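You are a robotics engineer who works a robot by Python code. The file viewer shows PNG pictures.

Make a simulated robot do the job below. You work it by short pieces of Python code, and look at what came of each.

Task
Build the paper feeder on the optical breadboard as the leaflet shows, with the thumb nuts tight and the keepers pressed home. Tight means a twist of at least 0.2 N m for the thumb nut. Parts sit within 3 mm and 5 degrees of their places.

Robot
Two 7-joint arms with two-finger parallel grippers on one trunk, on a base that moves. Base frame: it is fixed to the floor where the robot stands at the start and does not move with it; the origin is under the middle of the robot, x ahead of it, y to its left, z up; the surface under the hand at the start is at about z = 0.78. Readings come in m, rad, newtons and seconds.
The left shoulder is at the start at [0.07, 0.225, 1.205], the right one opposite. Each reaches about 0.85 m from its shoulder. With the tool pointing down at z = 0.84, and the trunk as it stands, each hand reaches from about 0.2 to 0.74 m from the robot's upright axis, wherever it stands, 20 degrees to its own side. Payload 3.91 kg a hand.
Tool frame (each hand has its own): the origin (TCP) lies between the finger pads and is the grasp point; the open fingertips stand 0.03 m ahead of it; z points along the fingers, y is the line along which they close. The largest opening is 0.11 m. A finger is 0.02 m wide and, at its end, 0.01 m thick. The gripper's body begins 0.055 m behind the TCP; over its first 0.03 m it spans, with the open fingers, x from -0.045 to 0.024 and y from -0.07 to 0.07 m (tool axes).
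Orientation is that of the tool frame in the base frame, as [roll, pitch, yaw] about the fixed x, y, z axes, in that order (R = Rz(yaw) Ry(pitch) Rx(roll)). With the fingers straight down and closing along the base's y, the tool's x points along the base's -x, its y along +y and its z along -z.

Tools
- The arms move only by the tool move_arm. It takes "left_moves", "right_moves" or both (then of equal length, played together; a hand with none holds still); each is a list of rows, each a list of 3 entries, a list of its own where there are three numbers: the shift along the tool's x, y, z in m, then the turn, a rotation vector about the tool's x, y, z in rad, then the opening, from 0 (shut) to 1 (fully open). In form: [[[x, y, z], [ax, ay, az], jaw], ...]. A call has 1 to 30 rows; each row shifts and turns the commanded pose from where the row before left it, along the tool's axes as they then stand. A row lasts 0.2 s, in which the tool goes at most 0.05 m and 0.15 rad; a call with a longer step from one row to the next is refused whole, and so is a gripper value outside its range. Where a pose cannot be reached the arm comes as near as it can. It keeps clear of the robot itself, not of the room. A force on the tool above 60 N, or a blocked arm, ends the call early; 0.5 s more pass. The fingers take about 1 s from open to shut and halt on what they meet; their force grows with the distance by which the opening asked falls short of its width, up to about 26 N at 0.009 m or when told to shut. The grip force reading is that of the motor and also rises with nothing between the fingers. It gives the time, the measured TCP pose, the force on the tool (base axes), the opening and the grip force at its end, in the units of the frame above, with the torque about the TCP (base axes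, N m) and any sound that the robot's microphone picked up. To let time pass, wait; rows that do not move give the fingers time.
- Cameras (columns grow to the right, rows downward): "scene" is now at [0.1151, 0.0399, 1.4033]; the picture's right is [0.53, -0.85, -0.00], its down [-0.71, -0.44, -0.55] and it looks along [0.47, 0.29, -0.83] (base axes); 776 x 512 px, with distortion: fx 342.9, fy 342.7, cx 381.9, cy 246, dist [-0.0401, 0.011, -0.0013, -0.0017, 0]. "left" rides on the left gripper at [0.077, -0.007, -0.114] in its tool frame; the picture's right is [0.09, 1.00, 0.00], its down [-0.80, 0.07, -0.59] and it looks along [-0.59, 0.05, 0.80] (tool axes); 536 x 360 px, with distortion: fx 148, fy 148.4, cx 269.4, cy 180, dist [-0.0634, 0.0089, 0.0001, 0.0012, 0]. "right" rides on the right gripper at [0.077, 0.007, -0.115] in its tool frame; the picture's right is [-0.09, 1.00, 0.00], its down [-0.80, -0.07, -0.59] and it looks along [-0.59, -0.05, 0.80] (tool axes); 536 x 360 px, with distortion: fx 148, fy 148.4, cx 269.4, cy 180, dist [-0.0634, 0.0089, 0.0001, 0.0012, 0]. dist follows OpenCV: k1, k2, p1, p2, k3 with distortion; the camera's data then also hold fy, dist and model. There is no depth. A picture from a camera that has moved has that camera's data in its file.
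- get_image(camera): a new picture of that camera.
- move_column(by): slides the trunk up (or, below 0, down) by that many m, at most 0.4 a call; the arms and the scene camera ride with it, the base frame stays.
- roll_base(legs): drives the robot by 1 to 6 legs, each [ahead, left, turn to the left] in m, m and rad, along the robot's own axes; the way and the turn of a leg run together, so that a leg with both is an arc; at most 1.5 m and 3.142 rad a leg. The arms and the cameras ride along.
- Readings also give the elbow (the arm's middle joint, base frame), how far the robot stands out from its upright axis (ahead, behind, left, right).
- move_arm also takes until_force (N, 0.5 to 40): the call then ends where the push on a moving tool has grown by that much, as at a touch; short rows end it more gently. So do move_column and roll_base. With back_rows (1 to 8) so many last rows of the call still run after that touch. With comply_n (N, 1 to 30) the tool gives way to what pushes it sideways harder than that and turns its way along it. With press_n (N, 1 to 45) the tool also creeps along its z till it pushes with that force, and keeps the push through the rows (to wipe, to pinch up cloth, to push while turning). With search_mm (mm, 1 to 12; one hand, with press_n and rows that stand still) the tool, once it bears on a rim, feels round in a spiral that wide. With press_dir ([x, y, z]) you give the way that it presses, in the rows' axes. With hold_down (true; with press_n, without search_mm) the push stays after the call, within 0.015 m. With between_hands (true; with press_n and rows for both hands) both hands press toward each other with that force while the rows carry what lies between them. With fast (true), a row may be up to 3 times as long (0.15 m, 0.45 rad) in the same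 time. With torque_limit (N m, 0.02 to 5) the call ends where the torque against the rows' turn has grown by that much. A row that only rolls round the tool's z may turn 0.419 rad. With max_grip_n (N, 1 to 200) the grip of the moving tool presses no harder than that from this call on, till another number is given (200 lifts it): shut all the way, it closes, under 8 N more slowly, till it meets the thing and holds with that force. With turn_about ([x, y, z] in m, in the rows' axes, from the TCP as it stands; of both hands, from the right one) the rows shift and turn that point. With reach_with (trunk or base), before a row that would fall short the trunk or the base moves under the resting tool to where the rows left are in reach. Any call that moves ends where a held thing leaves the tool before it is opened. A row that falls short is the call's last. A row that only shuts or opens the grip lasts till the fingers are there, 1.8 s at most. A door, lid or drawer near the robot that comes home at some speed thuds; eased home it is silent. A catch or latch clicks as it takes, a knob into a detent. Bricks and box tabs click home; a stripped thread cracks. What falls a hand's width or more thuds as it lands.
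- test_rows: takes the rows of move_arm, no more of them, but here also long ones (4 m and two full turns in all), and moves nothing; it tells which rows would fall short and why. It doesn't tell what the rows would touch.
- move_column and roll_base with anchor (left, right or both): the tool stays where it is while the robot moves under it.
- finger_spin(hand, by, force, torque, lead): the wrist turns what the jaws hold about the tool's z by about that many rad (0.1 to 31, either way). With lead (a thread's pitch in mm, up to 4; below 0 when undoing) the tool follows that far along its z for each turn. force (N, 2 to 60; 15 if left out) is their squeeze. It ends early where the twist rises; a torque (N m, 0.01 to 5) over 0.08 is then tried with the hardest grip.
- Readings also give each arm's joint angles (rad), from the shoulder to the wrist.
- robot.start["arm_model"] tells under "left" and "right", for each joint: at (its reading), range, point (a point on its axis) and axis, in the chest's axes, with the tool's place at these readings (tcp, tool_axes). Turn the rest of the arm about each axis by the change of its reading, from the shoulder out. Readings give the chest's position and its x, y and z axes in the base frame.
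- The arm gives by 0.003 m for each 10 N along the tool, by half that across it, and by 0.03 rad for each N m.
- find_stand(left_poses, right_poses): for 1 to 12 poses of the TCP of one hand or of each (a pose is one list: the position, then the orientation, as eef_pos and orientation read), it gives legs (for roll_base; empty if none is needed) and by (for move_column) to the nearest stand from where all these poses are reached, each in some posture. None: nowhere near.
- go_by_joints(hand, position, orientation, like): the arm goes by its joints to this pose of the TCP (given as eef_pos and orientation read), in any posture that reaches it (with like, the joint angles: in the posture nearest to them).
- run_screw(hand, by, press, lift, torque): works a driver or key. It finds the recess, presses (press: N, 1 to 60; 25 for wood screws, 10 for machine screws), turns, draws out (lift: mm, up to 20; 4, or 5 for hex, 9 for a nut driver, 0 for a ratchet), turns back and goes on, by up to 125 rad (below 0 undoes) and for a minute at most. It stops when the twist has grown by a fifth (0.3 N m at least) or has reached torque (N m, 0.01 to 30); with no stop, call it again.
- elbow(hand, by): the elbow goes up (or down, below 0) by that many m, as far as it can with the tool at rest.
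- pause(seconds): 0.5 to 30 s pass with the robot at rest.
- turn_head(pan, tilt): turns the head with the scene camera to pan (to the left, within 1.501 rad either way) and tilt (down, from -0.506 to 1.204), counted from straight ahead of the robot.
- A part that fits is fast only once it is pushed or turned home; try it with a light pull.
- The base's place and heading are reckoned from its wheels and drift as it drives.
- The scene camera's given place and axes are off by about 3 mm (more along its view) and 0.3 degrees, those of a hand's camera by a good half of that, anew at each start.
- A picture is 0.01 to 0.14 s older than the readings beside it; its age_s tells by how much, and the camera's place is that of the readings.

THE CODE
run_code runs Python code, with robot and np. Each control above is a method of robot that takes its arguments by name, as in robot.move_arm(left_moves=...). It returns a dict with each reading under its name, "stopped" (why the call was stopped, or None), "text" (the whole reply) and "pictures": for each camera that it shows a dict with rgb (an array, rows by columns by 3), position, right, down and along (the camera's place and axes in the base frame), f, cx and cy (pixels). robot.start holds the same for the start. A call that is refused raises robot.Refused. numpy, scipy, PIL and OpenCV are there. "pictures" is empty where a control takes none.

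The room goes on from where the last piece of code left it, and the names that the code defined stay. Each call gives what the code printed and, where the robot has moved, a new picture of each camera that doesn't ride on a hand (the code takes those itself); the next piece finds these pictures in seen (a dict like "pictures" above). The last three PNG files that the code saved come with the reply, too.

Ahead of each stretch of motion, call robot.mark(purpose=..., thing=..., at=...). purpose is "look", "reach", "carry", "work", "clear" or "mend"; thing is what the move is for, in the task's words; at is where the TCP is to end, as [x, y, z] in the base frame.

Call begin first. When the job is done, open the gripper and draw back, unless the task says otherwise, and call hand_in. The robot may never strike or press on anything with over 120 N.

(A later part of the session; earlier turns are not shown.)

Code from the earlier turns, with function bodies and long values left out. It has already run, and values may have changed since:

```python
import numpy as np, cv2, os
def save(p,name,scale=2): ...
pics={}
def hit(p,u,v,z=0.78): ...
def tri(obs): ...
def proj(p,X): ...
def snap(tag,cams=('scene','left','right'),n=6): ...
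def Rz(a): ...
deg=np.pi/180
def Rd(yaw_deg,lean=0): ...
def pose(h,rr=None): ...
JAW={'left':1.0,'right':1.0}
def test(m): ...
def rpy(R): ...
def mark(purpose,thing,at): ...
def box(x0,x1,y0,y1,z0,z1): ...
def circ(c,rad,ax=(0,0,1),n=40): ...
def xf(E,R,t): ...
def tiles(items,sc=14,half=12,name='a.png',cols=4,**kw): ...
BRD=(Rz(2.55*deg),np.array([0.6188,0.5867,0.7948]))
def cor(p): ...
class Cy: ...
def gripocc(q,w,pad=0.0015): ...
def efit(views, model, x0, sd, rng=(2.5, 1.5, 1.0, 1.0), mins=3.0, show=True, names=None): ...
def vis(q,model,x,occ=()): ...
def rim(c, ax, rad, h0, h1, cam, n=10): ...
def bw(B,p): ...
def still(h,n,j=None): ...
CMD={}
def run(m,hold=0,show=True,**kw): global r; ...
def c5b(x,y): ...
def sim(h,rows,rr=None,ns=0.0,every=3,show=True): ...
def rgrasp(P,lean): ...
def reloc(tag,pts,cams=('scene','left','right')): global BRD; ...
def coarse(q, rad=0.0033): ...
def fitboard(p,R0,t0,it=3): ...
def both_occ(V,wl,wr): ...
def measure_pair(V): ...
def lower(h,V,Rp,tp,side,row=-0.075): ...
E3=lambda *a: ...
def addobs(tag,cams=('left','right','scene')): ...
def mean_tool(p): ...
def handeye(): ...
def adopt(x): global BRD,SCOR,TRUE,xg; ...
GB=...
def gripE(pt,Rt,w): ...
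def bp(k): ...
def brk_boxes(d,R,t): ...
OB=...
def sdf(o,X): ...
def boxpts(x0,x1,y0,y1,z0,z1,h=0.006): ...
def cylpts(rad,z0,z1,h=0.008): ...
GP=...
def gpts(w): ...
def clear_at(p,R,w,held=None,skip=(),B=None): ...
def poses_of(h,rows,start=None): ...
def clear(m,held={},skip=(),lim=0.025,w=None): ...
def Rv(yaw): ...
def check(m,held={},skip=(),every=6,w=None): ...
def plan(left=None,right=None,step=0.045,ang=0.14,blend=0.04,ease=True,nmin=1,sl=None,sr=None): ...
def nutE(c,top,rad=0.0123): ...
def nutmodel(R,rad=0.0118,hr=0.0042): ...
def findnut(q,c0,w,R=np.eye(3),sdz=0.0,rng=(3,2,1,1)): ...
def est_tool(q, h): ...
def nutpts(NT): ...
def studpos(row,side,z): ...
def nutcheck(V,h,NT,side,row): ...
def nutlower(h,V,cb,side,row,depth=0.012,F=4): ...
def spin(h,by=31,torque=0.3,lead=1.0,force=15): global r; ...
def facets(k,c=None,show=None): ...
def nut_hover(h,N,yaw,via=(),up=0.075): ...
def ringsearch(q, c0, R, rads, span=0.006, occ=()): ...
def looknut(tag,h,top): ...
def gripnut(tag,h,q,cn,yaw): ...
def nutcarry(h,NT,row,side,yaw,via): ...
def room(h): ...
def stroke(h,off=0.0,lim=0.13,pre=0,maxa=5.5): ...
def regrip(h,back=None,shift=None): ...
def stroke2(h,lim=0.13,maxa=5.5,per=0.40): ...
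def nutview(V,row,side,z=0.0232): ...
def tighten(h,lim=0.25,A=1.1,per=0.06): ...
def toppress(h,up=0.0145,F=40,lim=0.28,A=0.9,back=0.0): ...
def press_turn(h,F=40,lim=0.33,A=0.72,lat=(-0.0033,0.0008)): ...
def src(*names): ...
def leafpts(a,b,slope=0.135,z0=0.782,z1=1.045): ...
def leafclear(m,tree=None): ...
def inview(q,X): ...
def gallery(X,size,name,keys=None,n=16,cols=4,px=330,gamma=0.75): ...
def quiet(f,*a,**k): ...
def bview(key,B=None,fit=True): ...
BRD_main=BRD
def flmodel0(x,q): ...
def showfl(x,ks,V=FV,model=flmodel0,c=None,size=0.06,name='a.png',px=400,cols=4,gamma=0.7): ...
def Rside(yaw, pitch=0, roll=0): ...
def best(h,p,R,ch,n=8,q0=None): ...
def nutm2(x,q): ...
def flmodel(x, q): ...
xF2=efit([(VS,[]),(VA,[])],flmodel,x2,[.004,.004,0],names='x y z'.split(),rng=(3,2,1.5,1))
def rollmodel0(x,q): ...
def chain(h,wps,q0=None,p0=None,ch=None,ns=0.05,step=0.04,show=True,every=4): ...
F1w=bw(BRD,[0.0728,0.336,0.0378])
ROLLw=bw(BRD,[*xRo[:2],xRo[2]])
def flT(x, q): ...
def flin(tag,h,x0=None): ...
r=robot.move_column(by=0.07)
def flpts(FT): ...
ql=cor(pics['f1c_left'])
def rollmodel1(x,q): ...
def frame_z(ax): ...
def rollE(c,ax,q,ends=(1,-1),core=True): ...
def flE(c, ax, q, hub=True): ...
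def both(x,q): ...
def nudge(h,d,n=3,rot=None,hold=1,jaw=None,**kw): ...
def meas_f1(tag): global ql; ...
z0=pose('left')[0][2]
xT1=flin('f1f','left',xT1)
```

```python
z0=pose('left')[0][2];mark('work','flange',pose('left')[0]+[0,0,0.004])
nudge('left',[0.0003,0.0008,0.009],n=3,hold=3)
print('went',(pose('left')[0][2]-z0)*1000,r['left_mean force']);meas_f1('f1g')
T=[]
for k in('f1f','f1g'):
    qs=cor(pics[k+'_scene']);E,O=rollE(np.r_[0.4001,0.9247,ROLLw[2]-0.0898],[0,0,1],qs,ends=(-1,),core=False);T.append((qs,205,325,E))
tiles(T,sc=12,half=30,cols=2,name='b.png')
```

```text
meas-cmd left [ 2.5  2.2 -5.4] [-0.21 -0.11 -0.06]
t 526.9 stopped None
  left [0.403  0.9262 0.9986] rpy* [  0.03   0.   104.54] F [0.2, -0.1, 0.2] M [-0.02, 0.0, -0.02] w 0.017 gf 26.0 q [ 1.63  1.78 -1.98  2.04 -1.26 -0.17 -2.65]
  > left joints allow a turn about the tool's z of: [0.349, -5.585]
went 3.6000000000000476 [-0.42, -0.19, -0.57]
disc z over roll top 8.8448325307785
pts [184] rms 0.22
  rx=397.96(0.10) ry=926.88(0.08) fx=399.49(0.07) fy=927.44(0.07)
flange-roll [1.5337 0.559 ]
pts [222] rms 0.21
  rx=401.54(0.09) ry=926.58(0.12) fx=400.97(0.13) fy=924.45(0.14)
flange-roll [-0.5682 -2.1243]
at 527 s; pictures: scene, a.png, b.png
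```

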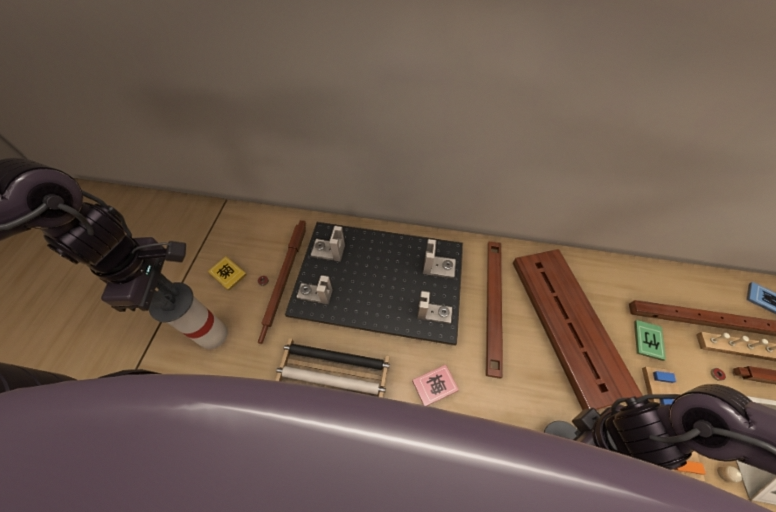

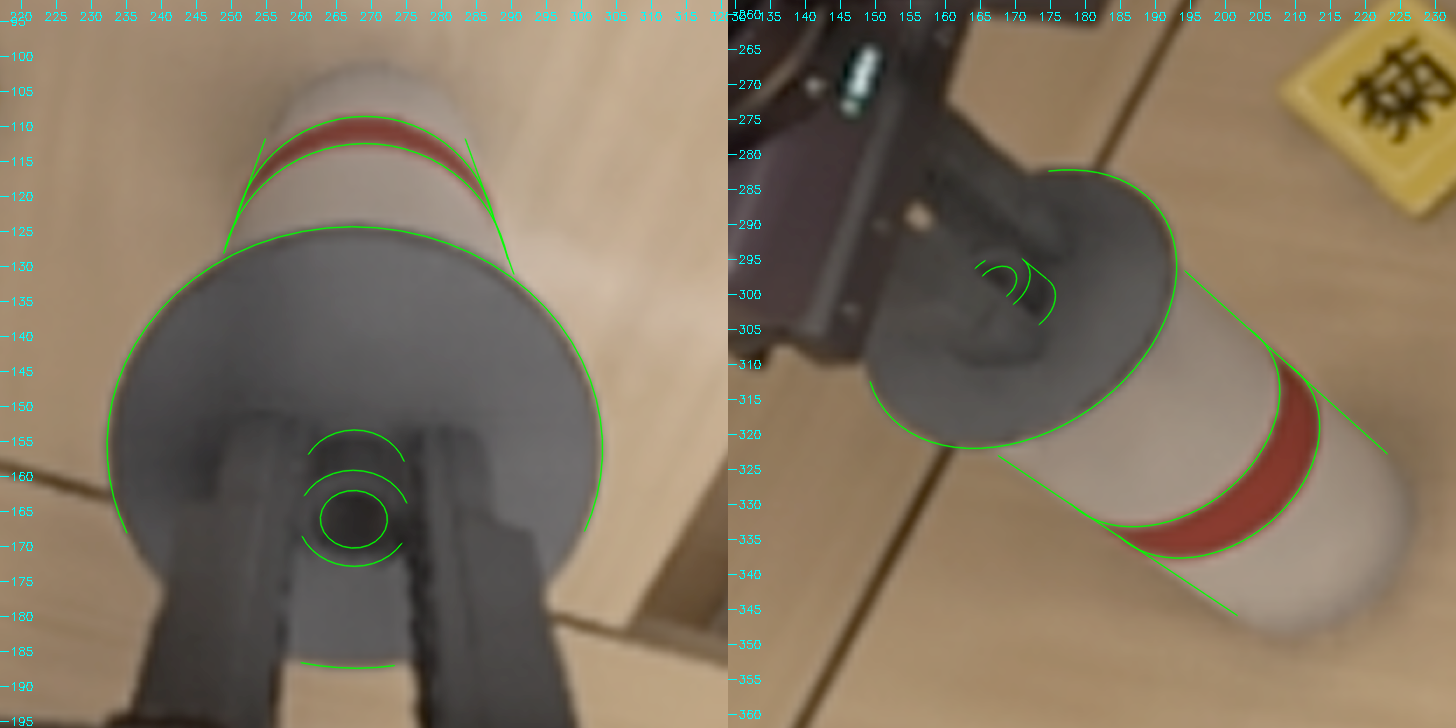

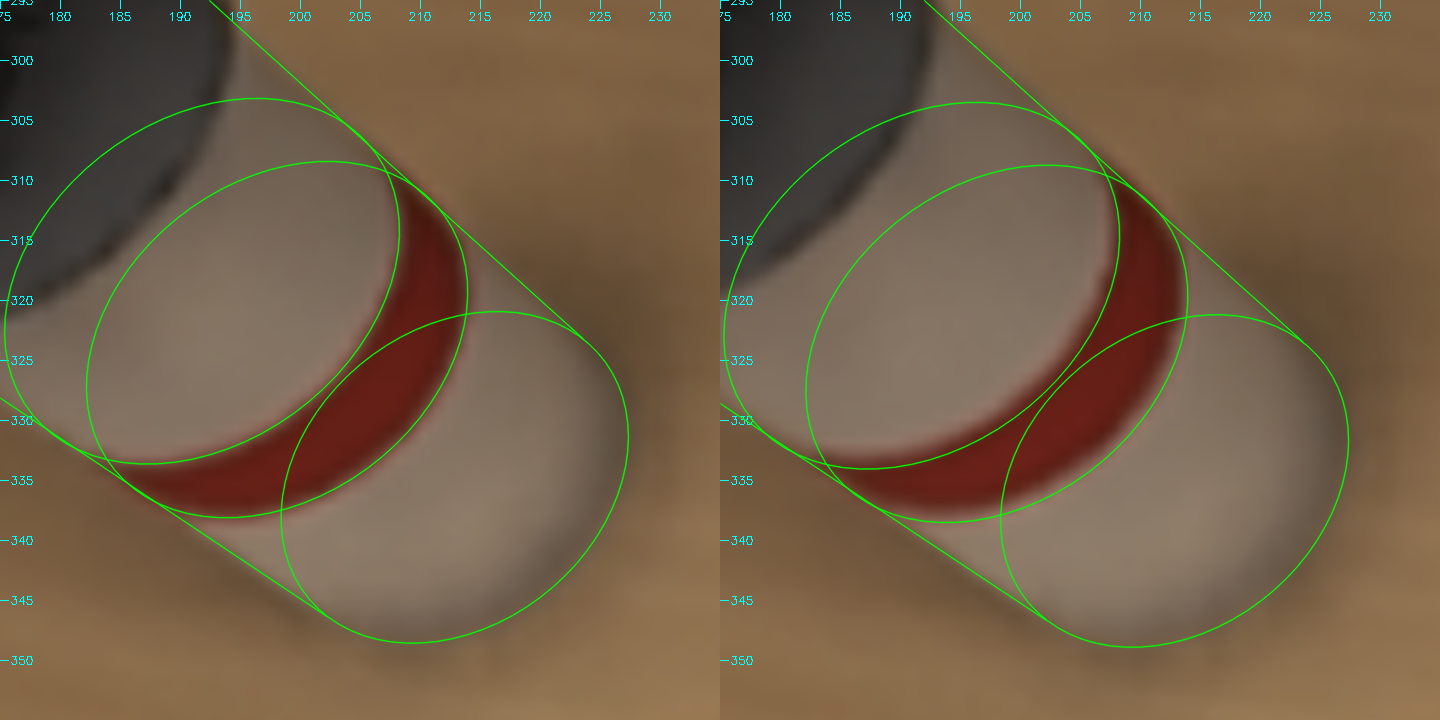

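```python
mark('carry','flange',[0.4006,0.9246,0.9948])
CMD.pop('left',None)
nudge('left',[-0.0022,-0.0018,-0.0036],n=2,hold=0)
mark('clear','flange',pose('left')[0])
run({'left_moves':[[[0,0,0],[0,0,0],0.33]]})
snap('f1h');
qs=cor(pics['f1h_scene']);ql=cor(pics['f1h_left']);qr=cor(pics['f1h_right'])
save(pics['f1h_right'],'a.png',2)
gallery(F1w-[0,0,0.045],0.05,'b.png',keys=['F_left','E_left','D_left','l_left'],px=600,cols=2,gamma=0.4)
```

```text
meas-cmd left [-0.9  0.2 -0.9] [ 0.11  0.03 -0.  ]
t 527.7 stopped None
  left [0.3999 0.9246 0.9941] rpy* [  0.03  -0.11 104.54] F [1.2, -0.2, 1.8] M [0.13, 0.02, 0.01] w 0.017 gf 25.7 q [ 1.62  1.78 -1.98  2.05 -1.25 -0.18 -2.64]
  > left joints allow a turn about the tool's z of: [0.349, -5.585]
  meas-cmd left [-1.1  0.2 -1.1] [0.08 0.14 0.11]
t 528.6 stopped None
  left [0.3997 0.9246 0.9939] rpy* [  0.15  -0.11 104.66] F [0.0, -0.1, 0.1] M [0.01, 0.0, 0.01] w 0.0369 gf 0.4 q [ 1.62  1.78 -1.98  2.05 -1.25 -0.18 -2.64]
  > left joints allow a turn about the tool's z of: [0.349, -5.585]
at 529 s; pictures: scene, a.png, b.png
```

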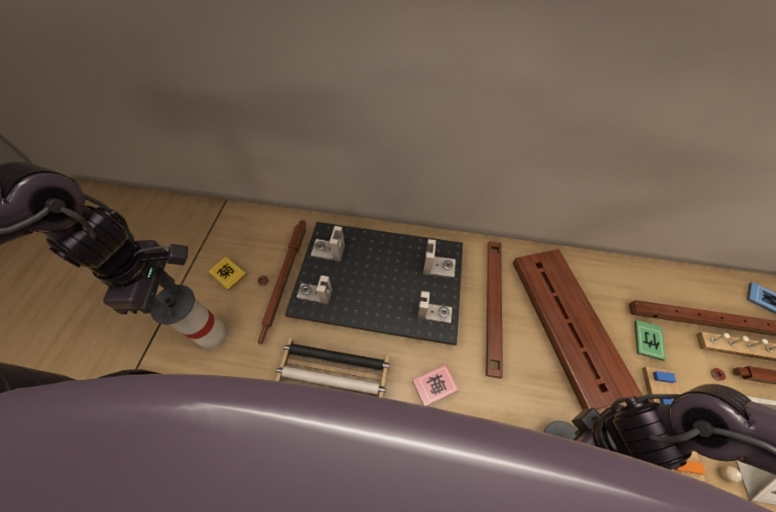

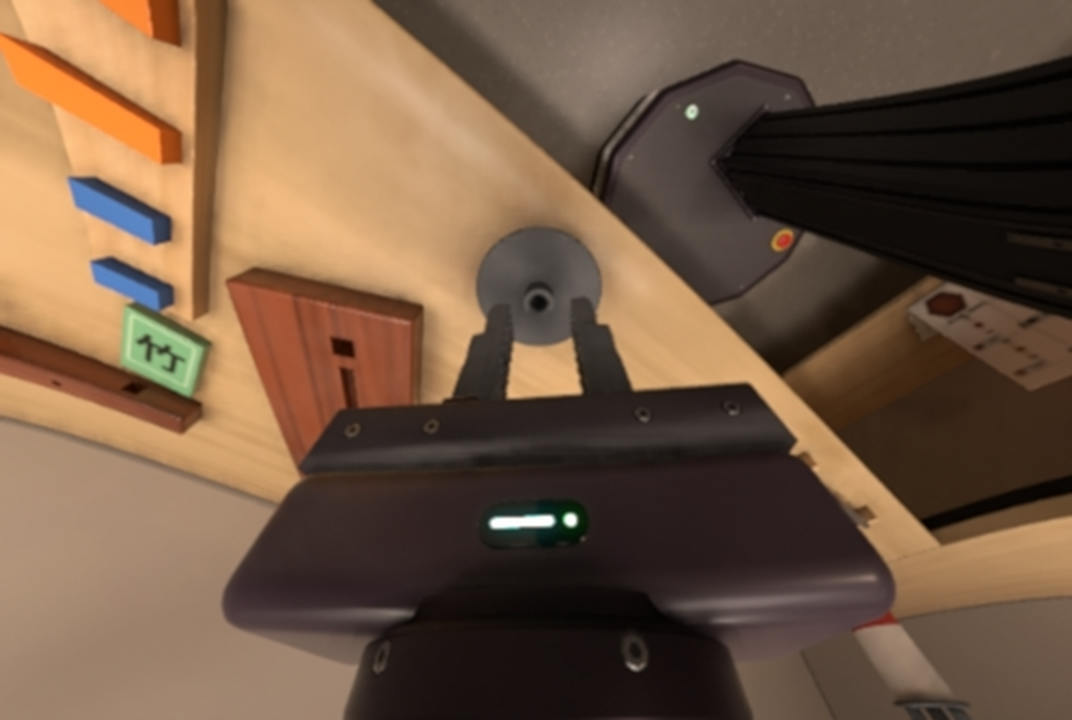

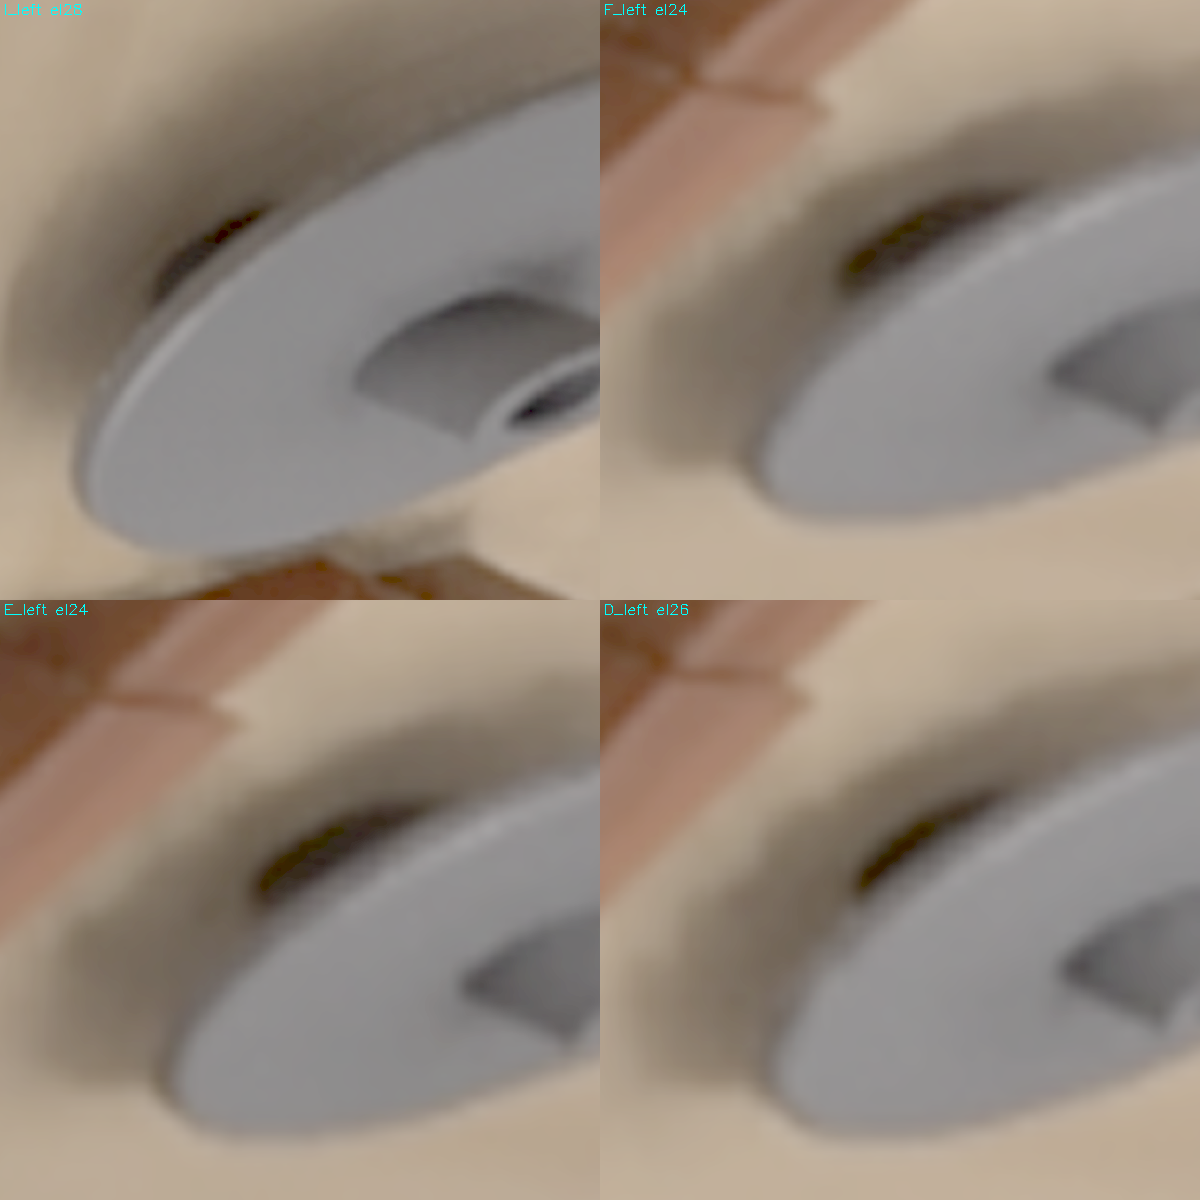

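```python
print(GB);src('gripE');print({k:(np.round(v.min(0),3),np.round(v.max(0),3)) for k,v in GP.items()})
T=[]
for ks,kh in(('n4a_scene','n4a_left'),('n4d_scene','n4d_left'),('A_scene','A_left'),('M_scene','M_left')):
    qs=cor(pics[ks]);qh=cor(pics[kh]);u,v=proj(qs,qh['tcp']+qh['Rt']@[0,0,-0.04])[0]
    T.append((qs,u,v,xf(box(-0.024,0.024,-0.056,0.056,-0.085,-0.055),qh['Rt'],qh['tcp'])))
tiles(T,sc=8,half=45,cols=2,gamma=0.55)
print({k:[(type(o).__name__,np.round(getattr(o,'lo',0),3),np.round(getattr(o,'hi',0),3),np.round(o.t,3)) for o in v] for k,v in OB.items()})
```

```text
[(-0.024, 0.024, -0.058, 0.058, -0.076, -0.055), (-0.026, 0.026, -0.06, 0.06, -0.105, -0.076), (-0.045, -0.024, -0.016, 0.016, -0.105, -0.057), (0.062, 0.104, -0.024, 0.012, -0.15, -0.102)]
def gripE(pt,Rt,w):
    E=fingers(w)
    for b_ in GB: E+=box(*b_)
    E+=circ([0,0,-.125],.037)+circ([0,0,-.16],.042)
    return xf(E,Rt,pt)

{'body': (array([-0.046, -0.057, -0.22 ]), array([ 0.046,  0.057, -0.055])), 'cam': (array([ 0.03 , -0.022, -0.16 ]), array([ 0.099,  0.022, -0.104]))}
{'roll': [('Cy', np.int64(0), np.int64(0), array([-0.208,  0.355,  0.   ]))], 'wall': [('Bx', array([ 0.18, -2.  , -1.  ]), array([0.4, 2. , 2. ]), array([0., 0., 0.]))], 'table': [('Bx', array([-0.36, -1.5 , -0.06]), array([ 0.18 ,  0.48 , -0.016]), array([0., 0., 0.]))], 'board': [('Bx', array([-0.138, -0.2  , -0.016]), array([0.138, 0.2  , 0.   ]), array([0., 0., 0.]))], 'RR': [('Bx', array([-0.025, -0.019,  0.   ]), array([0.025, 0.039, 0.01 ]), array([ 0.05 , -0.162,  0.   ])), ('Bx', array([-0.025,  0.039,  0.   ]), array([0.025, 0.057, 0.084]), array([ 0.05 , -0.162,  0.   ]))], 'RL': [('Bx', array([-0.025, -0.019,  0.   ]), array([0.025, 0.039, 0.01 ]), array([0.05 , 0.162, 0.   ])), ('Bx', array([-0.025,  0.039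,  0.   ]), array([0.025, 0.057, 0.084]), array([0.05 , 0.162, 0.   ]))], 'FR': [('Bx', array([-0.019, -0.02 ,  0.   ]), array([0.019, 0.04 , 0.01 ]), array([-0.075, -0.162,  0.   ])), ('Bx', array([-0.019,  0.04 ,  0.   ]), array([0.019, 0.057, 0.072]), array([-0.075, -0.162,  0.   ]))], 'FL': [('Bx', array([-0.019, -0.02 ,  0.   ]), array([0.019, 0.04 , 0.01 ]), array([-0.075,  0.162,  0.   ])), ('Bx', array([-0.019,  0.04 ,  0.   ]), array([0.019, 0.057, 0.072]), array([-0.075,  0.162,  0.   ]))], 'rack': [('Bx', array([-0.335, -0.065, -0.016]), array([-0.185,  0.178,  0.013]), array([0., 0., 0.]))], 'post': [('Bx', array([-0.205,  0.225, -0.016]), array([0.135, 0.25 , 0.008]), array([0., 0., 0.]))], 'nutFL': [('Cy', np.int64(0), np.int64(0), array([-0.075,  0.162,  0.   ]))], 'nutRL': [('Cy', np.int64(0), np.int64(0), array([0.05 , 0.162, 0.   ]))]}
at 529 s; pictures: a.png
```

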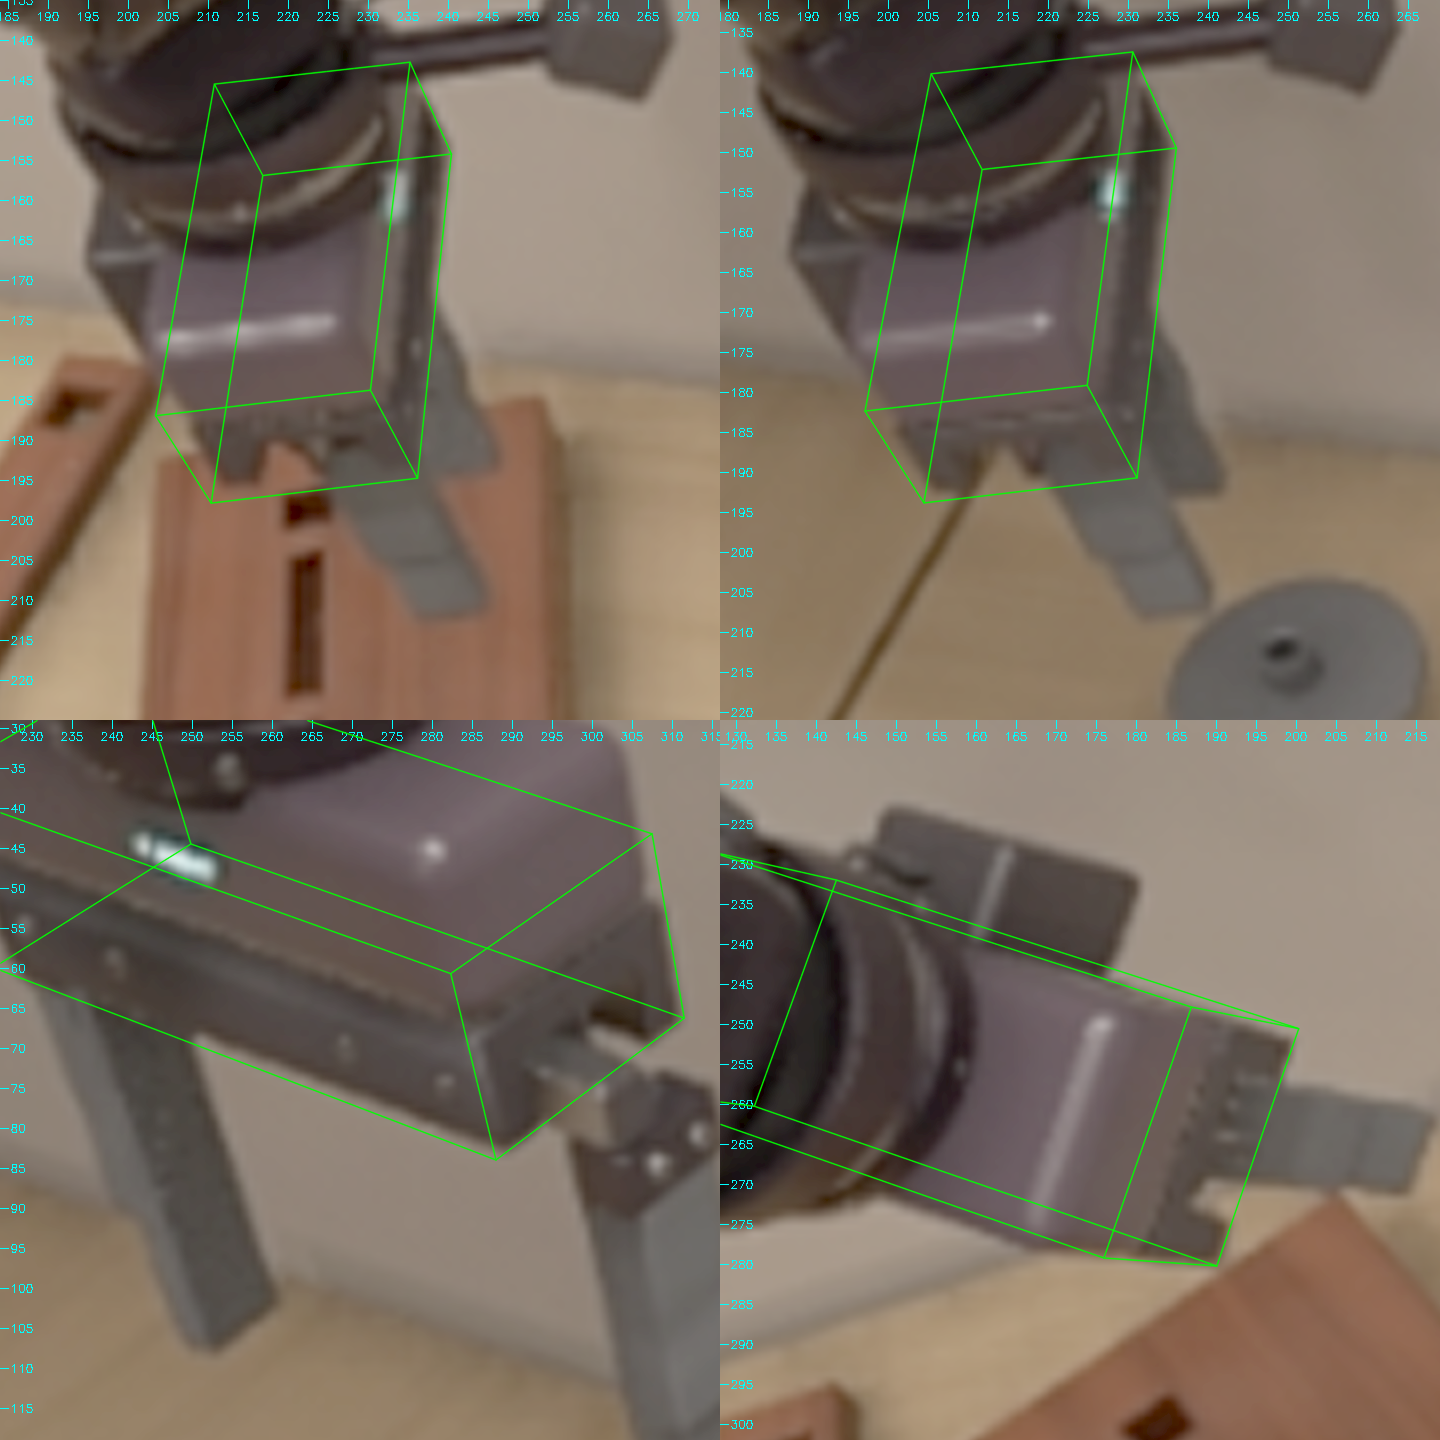

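```python
BRD_first=(Rz(2.3*deg),np.array([0.62,0.587,0.798]))
SV={}
for k in ['X_left','Z2_left','Y_left','Z1_left','V_left','T_left']: SV[k]=quiet(bview,k,BRD_main)
for k in ['A_scene','B_scene','A_left','D_left','J_left']: 
    print(k,end=' ');SV[k]=bview(k,BRD_first)
def rodE(a,b,rad,q,ends=(0,1),n=40):
    a=np.array(a,float);b=np.array(b,float);L=np.linalg.norm(b-a);ax=(b-a)/L
    E=rim(a,ax,rad,0.002,L-0.002,q['position'],n=n)
    for e in ends: E+=circ((a,b)[e],rad-0.0004,ax,n=25)
    return E,[Cy(rad-0.0005,0,L,frame_z(ax),a)]
def shm(x,q): return rodE([x[0],x[1],x[4]],[x[2],x[3],x[4]],x[5],q)
a0=(np.array([0.307,0.51,0.80])-BRD_first[1])@BRD_first[0];b0=(np.array([0.307,0.74,0.80])-BRD_first[1])@BRD_first[0];print(a0,b0)
xs=np.array([a0[0],a0[1],b0[0],b0[1],0.003,0.005])
def showends(x,ks,name='a.png'):
    T=[]
    for k in ks:
        q=SV[k]
        for P in([x[0],x[1],x[4]],[x[2],x[3],x[4]]):
            iv=inview(q,np.array(P))
            if iv: T.append((q,iv[0],iv[1],vis(q,shm,x)))
    tiles(T,sc=8,half=20,cols=5,name=name,gamma=0.8)
showends(xs,SV)
```

```text
A_scene holes 165 rms 0.11 board [0.619  0.587  0.7982] rpy [ 0.05 -0.05  2.6 ]
B_scene holes 166 rms 0.09 board [0.619  0.5871 0.7981] rpy [ 0.04 -0.05  2.6 ]
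A_left holes 127 rms 0.16 board [0.6185 0.5872 0.7978] rpy [ 0.07 -0.33  2.55]
D_left holes 114 rms 0.07 board [0.6181 0.5878 0.799 ] rpy [0.18 0.08 2.7 ]
J_left holes 91 rms 0.08 board [0.6181 0.5874 0.7983] rpy [ 0.13 -0.16  2.6 ]
[-0.3158 -0.0644  0.002 ] [-0.3066  0.1654  0.002 ]
code17:18: RuntimeWarning: invalid value encountered in cast
  uv=(proj(p,e)-[u0,v0])*sc;cv2.polylines(im,[np.round(uv*16).astype(np.int32)],False,col,1,cv2.LINE_AA,4)
at 529 s; pictures: a.png
```

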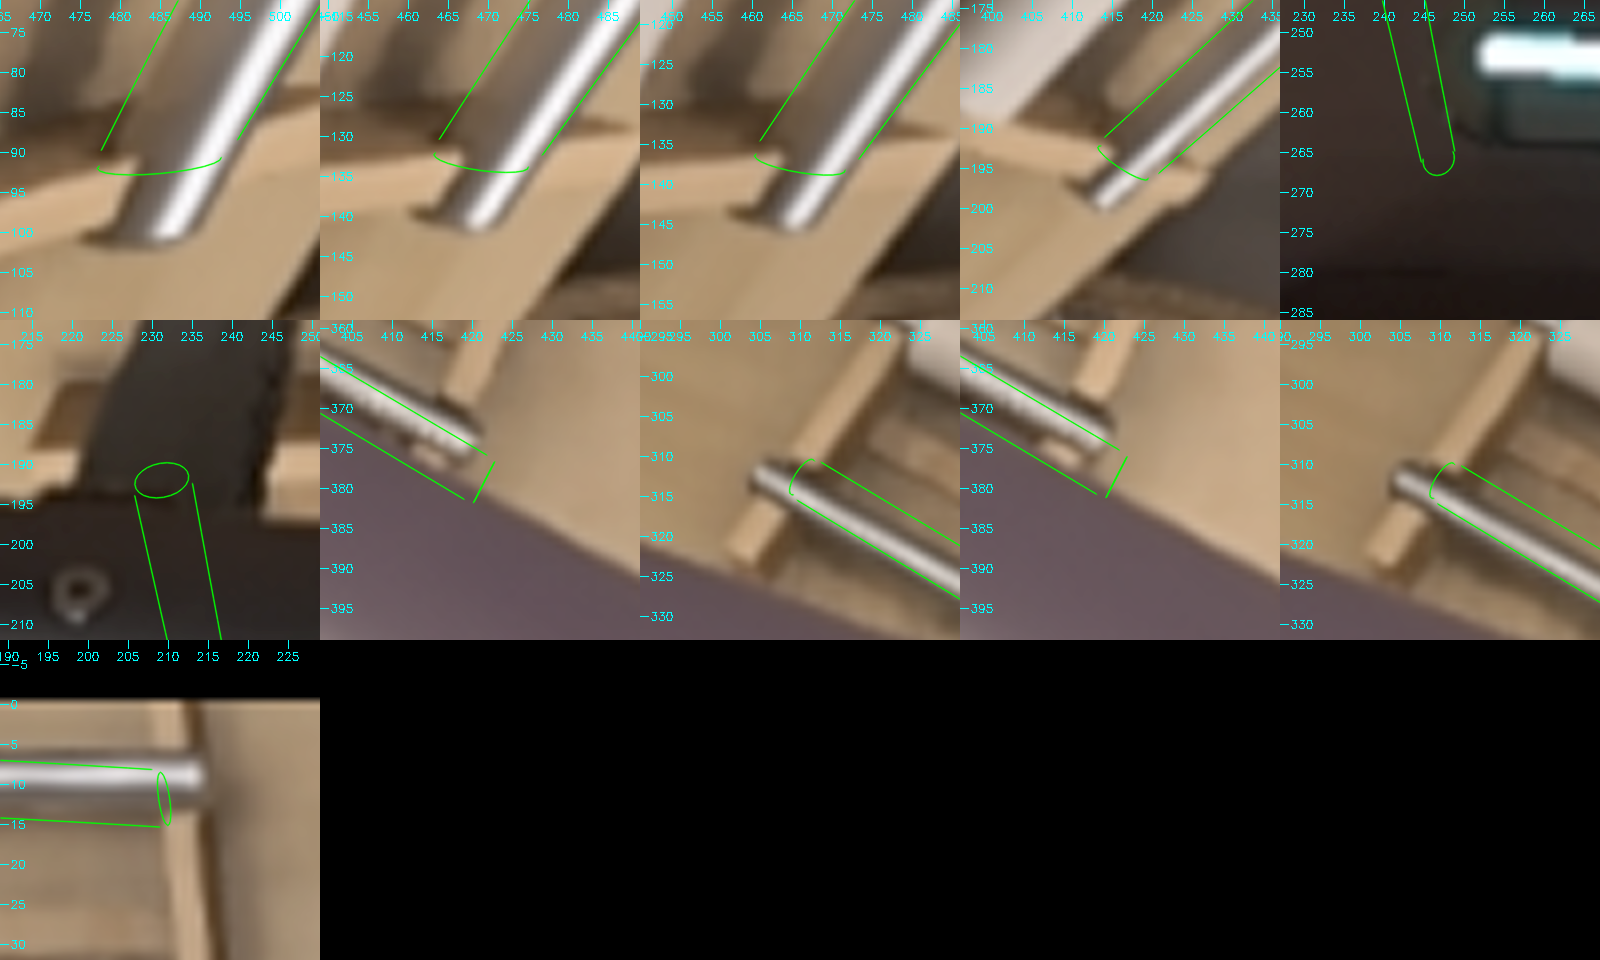

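```python
Lend,e=tri([(SV['X_left'],482,100),(SV['Z2_left'],466,140.3),(SV['A_left'],214.3,9.8),(SV['A_scene'],305,312),(SV['Z1_left'],411.8,198)]);print(Lend,e)
Rend=hit(SV['A_scene'],420.3,373.6,Lend[2]);print(Rend,np.linalg.norm(Rend-Lend))
xs=np.array([Rend[0],Rend[1],Lend[0],Lend[1],Lend[2],0.005])
showends(xs,['X_left','Z2_left','Z1_left','A_scene','A_left'])
def brgm0(x,q):
    c=np.array([x[0],x[1],x[2]]);return circ(c,0.0128,n=49)+circ(c,x[3],n=49)+circ(c,x[4],n=37),[]
BV={k:quiet(bview,k,BRD_main) for k in('Z3_left','Z4_left','c_left','R_left','S_left','Q_left','fl0_left','T_left')}
xB1=efit([(q,[]) for q in BV.values()],brgm0,[-0.0557,0.2871,-0.009,0.011,0.0072],[.002,.002,.002,.001,.001],names='x y z r1 r2'.split())
showfl(xB1,list(BV),BV,brgm0,size=0.02,name='b.png')
```

```text
[-0.31    0.175   0.0014] [array([-0.5,  0.1]), array([-0.6, -0.2]), array([0., 0.]), array([0.1, 0.1]), array([0.5, 0.5])]
[-0.3081 -0.0588  0.0014] 0.23379756282539949
pts [128, 135, 119, 80, 86, 89, 73, 91] rms 0.26
  x=-54.97(0.02) y=287.27(0.02) z=-10.25(0.04) r1=11.00(0.02) r2=7.27(0.02)
at 529 s; pictures: a.png, b.png
```

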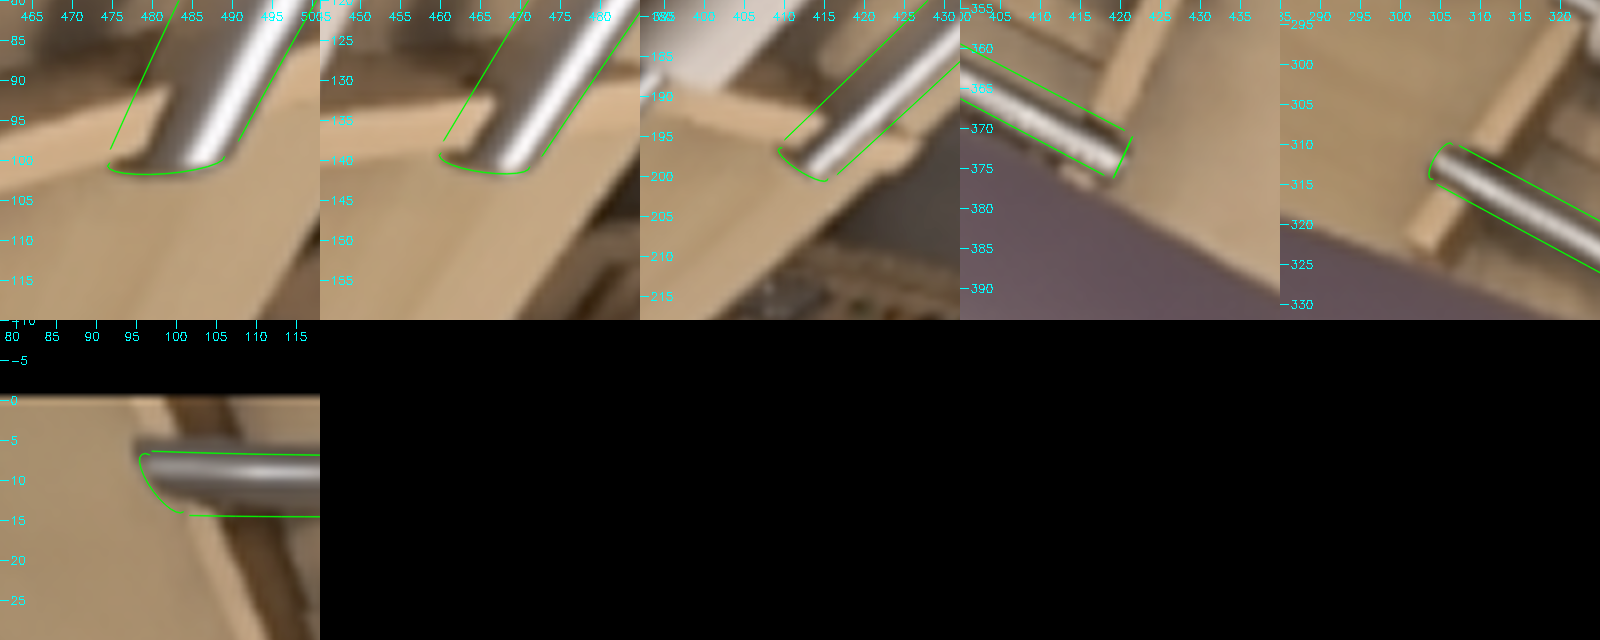

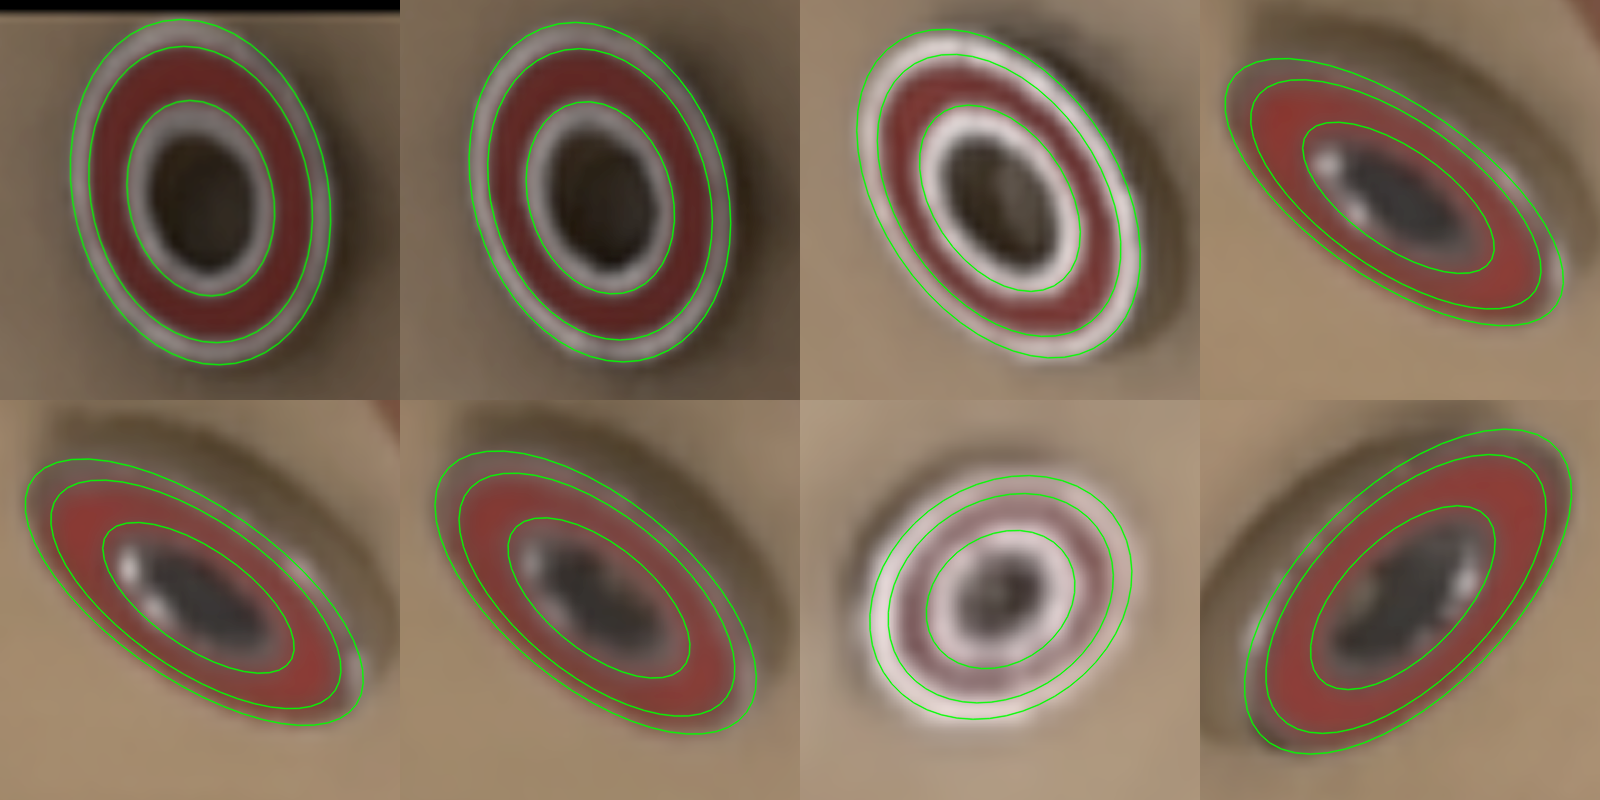

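```python
TZ=-0.018;SL=0.234
SHc=np.array([-0.310,0.058,0.0014])
Gs=bw(BRD,SHc+[0,0.035,0.019]);Gb=bw(BRD,[xB1[0],xB1[1],TZ+0.031]);print(Gs,Gb)
OB['roll']=[Cy(0.034,TZ,0.162,t=[-0.2085,0.3537,0]),Cy(0.041,0.16,0.166,t=[-0.2085,0.3537,0]),Cy(0.009,0.16,0.179,t=[-0.2085,0.3537,0])]
OB['flange2']=[Cy(0.041,TZ,0.006,t=[*xF2[:2],0]),Cy(0.009,TZ,0.019,t=[*xF2[:2],0])]
pl,Rl=pose('left');pr,Rr=pose('right');CMD['left']=(pl,Rl);CMD['right']=(pr,Rr)
def Rb_(yaw,lean=0): return BRD[0]@Rd(yaw,lean)
for name,wr in dict(
  A=[(pr+[0.05,0.08,0.04],Rb_(90),0.2),(np.array([0.40,0.45,0.90]),Rb_(180)),(Gs+[0.02,-0.03,0.07],Rb_(255)),(Gs+[0,0,0.035],Rb_(270))],
  B=[(pr+[0.05,0.08,0.04],Rb_(20),0.2),(np.array([0.40,0.45,0.90]),Rb_(-30)),(Gs+[0.02,-0.03,0.07],Rb_(-80)),(Gs+[0,0,0.035],Rb_(-90))],
  C=[(pr+[0.05,0.08,0.04],Rb_(60),0.2),(np.array([0.40,0.45,0.90]),Rb_(80)),(Gs+[0.02,-0.03,0.07],Rb_(90)),(Gs+[0,0,0.035],Rb_(90))]).items():
    m=plan(right=wr+[(Gs,)]);print(name,end=' ');test(m);sim('right',m['right_moves'],every=8)
```

```text
[0.3051 0.6613 0.8182] [0.5544 0.8628 0.8108]
A (31 rows, thinned)
31 rows: right hand would fall short: row 14, 15, 16 (row 14: the arm would meet the robot's body; short by 0.02 m and 0.14 rad; the last pose is in reach with the trunk moved by -0.7 m; with reach_with the robot looks for a place from which the rows are in reach)
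   7 [0.378 0.26  0.907] [ 1.24  1.03 -2.02  2.18 -1.02 -0.54  0.81] e 0.000 elbow [ 0.34 -0.    1.3 ]
   15 [0.393 0.411 0.901] [ 1.28  0.4  -2.02  1.97 -1.15 -0.46  0.21] e 0.000 elbow [0.45 0.15 1.27]
   23 [0.35  0.562 0.892] [ 1.29 -0.19 -2.07  1.65 -1.15 -0.31 -0.57] e 0.000 elbow [0.46 0.32 1.27]
   30 [0.303 0.66  0.817] [ 0.82 -0.4  -1.98  1.04 -1.18 -0.55 -1.65] e 0.038 elbow [0.37 0.38 1.17]
B 19 rows: right hand would fall short: row 8, 9, 10, 11, 12, 13, 14, 15, 16 (row 8: joint 5, 7 at its end (1 is at the shoulder); short by 0.019 m and 0.07 rad; the last pose is in reach with the trunk moved by -0.7 m; with reach_with the robot looks for a place from which the rows are in reach)
   7 [0.391 0.389 0.902] [ 0.85  0.58 -1.54  1.97 -1.45 -0.7   3.  ] e 0.048 elbow [0.38 0.1  1.19]
   15 [0.324 0.625 0.886] [ 0.01 -0.12 -1.06  1.55 -0.6  -1.67  3.  ] e 0.000 elbow [0.19 0.3  1.07]
   18 [0.303 0.66  0.817] [ 0.08 -0.17 -1.27  1.26 -0.19 -1.45  3.  ] e 0.000 elbow [0.21 0.32 1.07]
C 15 rows: right hand would fall short: row 13, 14 (row 13: the arm would meet the robot's body; short by 0.042 m and 0.017 rad; no clear posture reaches the last pose from here; it does with the base 0.071 m ahead and 0.071 to the left; it does with the tool turned by [0.262, 0.0, 0.0] rad about the base axes; with reach_with the robot looks for a place from which the rows are in reach)
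   7 [0.39  0.457 0.899] [ 1.16  0.28 -1.88  1.86 -1.28 -0.5   1.71] e 0.000 elbow [0.45 0.18 1.24]
   14 [0.303 0.66  0.817] [ 0.79 -0.4  -1.95  1.04 -1.18 -0.59  1.46] e 0.026 elbow [0.37 0.38 1.17]
at 529 s; pictures: scene
```

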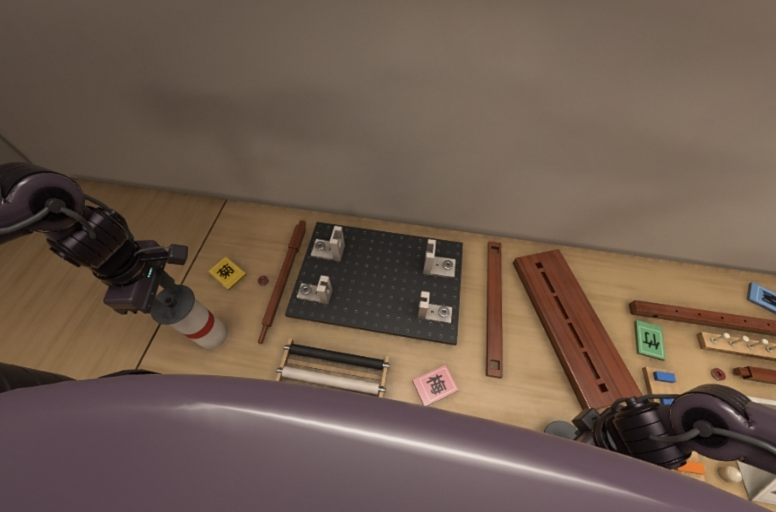

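```python
def P6(p,R): return [float(v) for v in p]+rpy(R)
for sh in ([-0.08,0.12,0],[-0.10,0.16,0],[-0.06,0.18,0],[-0.08,0.12,-0.05]):
    sh=np.array(sh)
    wr=[(pr+[0.05,0.08,0.04],Rb_(90),0.2),(Gs-sh+[0.03,-0.12,0.08],Rb_(200)),(Gs-sh+[0.01,-0.02,0.06],Rb_(260)),(Gs-sh+[0,0,0.035],Rb_(270)),(Gs-sh,)]
    m=plan(right=wr);print(sh,end=' ');test(m);o=sim('right',m['right_moves'],show=False);print(np.round(o[-1][0],2))
```

```text
[-0.08  0.12  0.  ] (31 rows, thinned)
31 rows: every row is in reach
[ 1.26 -0.21 -2.29  1.46 -0.89 -0.24 -1.47]
[-0.1   0.16  0.  ] (31 rows, thinned)
31 rows: every row is in reach
[ 1.28 -0.08 -2.29  1.53 -0.87 -0.27 -1.55]
[-0.06  0.18  0.  ] (31 rows, thinned)
31 rows: every row is in reach
[ 1.25 -0.02 -2.29  1.66 -0.88 -0.39 -1.5 ]
[-0.08  0.12 -0.05] (31 rows, thinned)
31 rows: every row is in reach
[ 1.34 -0.16 -2.18  1.61 -1.01 -0.25 -1.41]
at 529 s; pictures: scene
```

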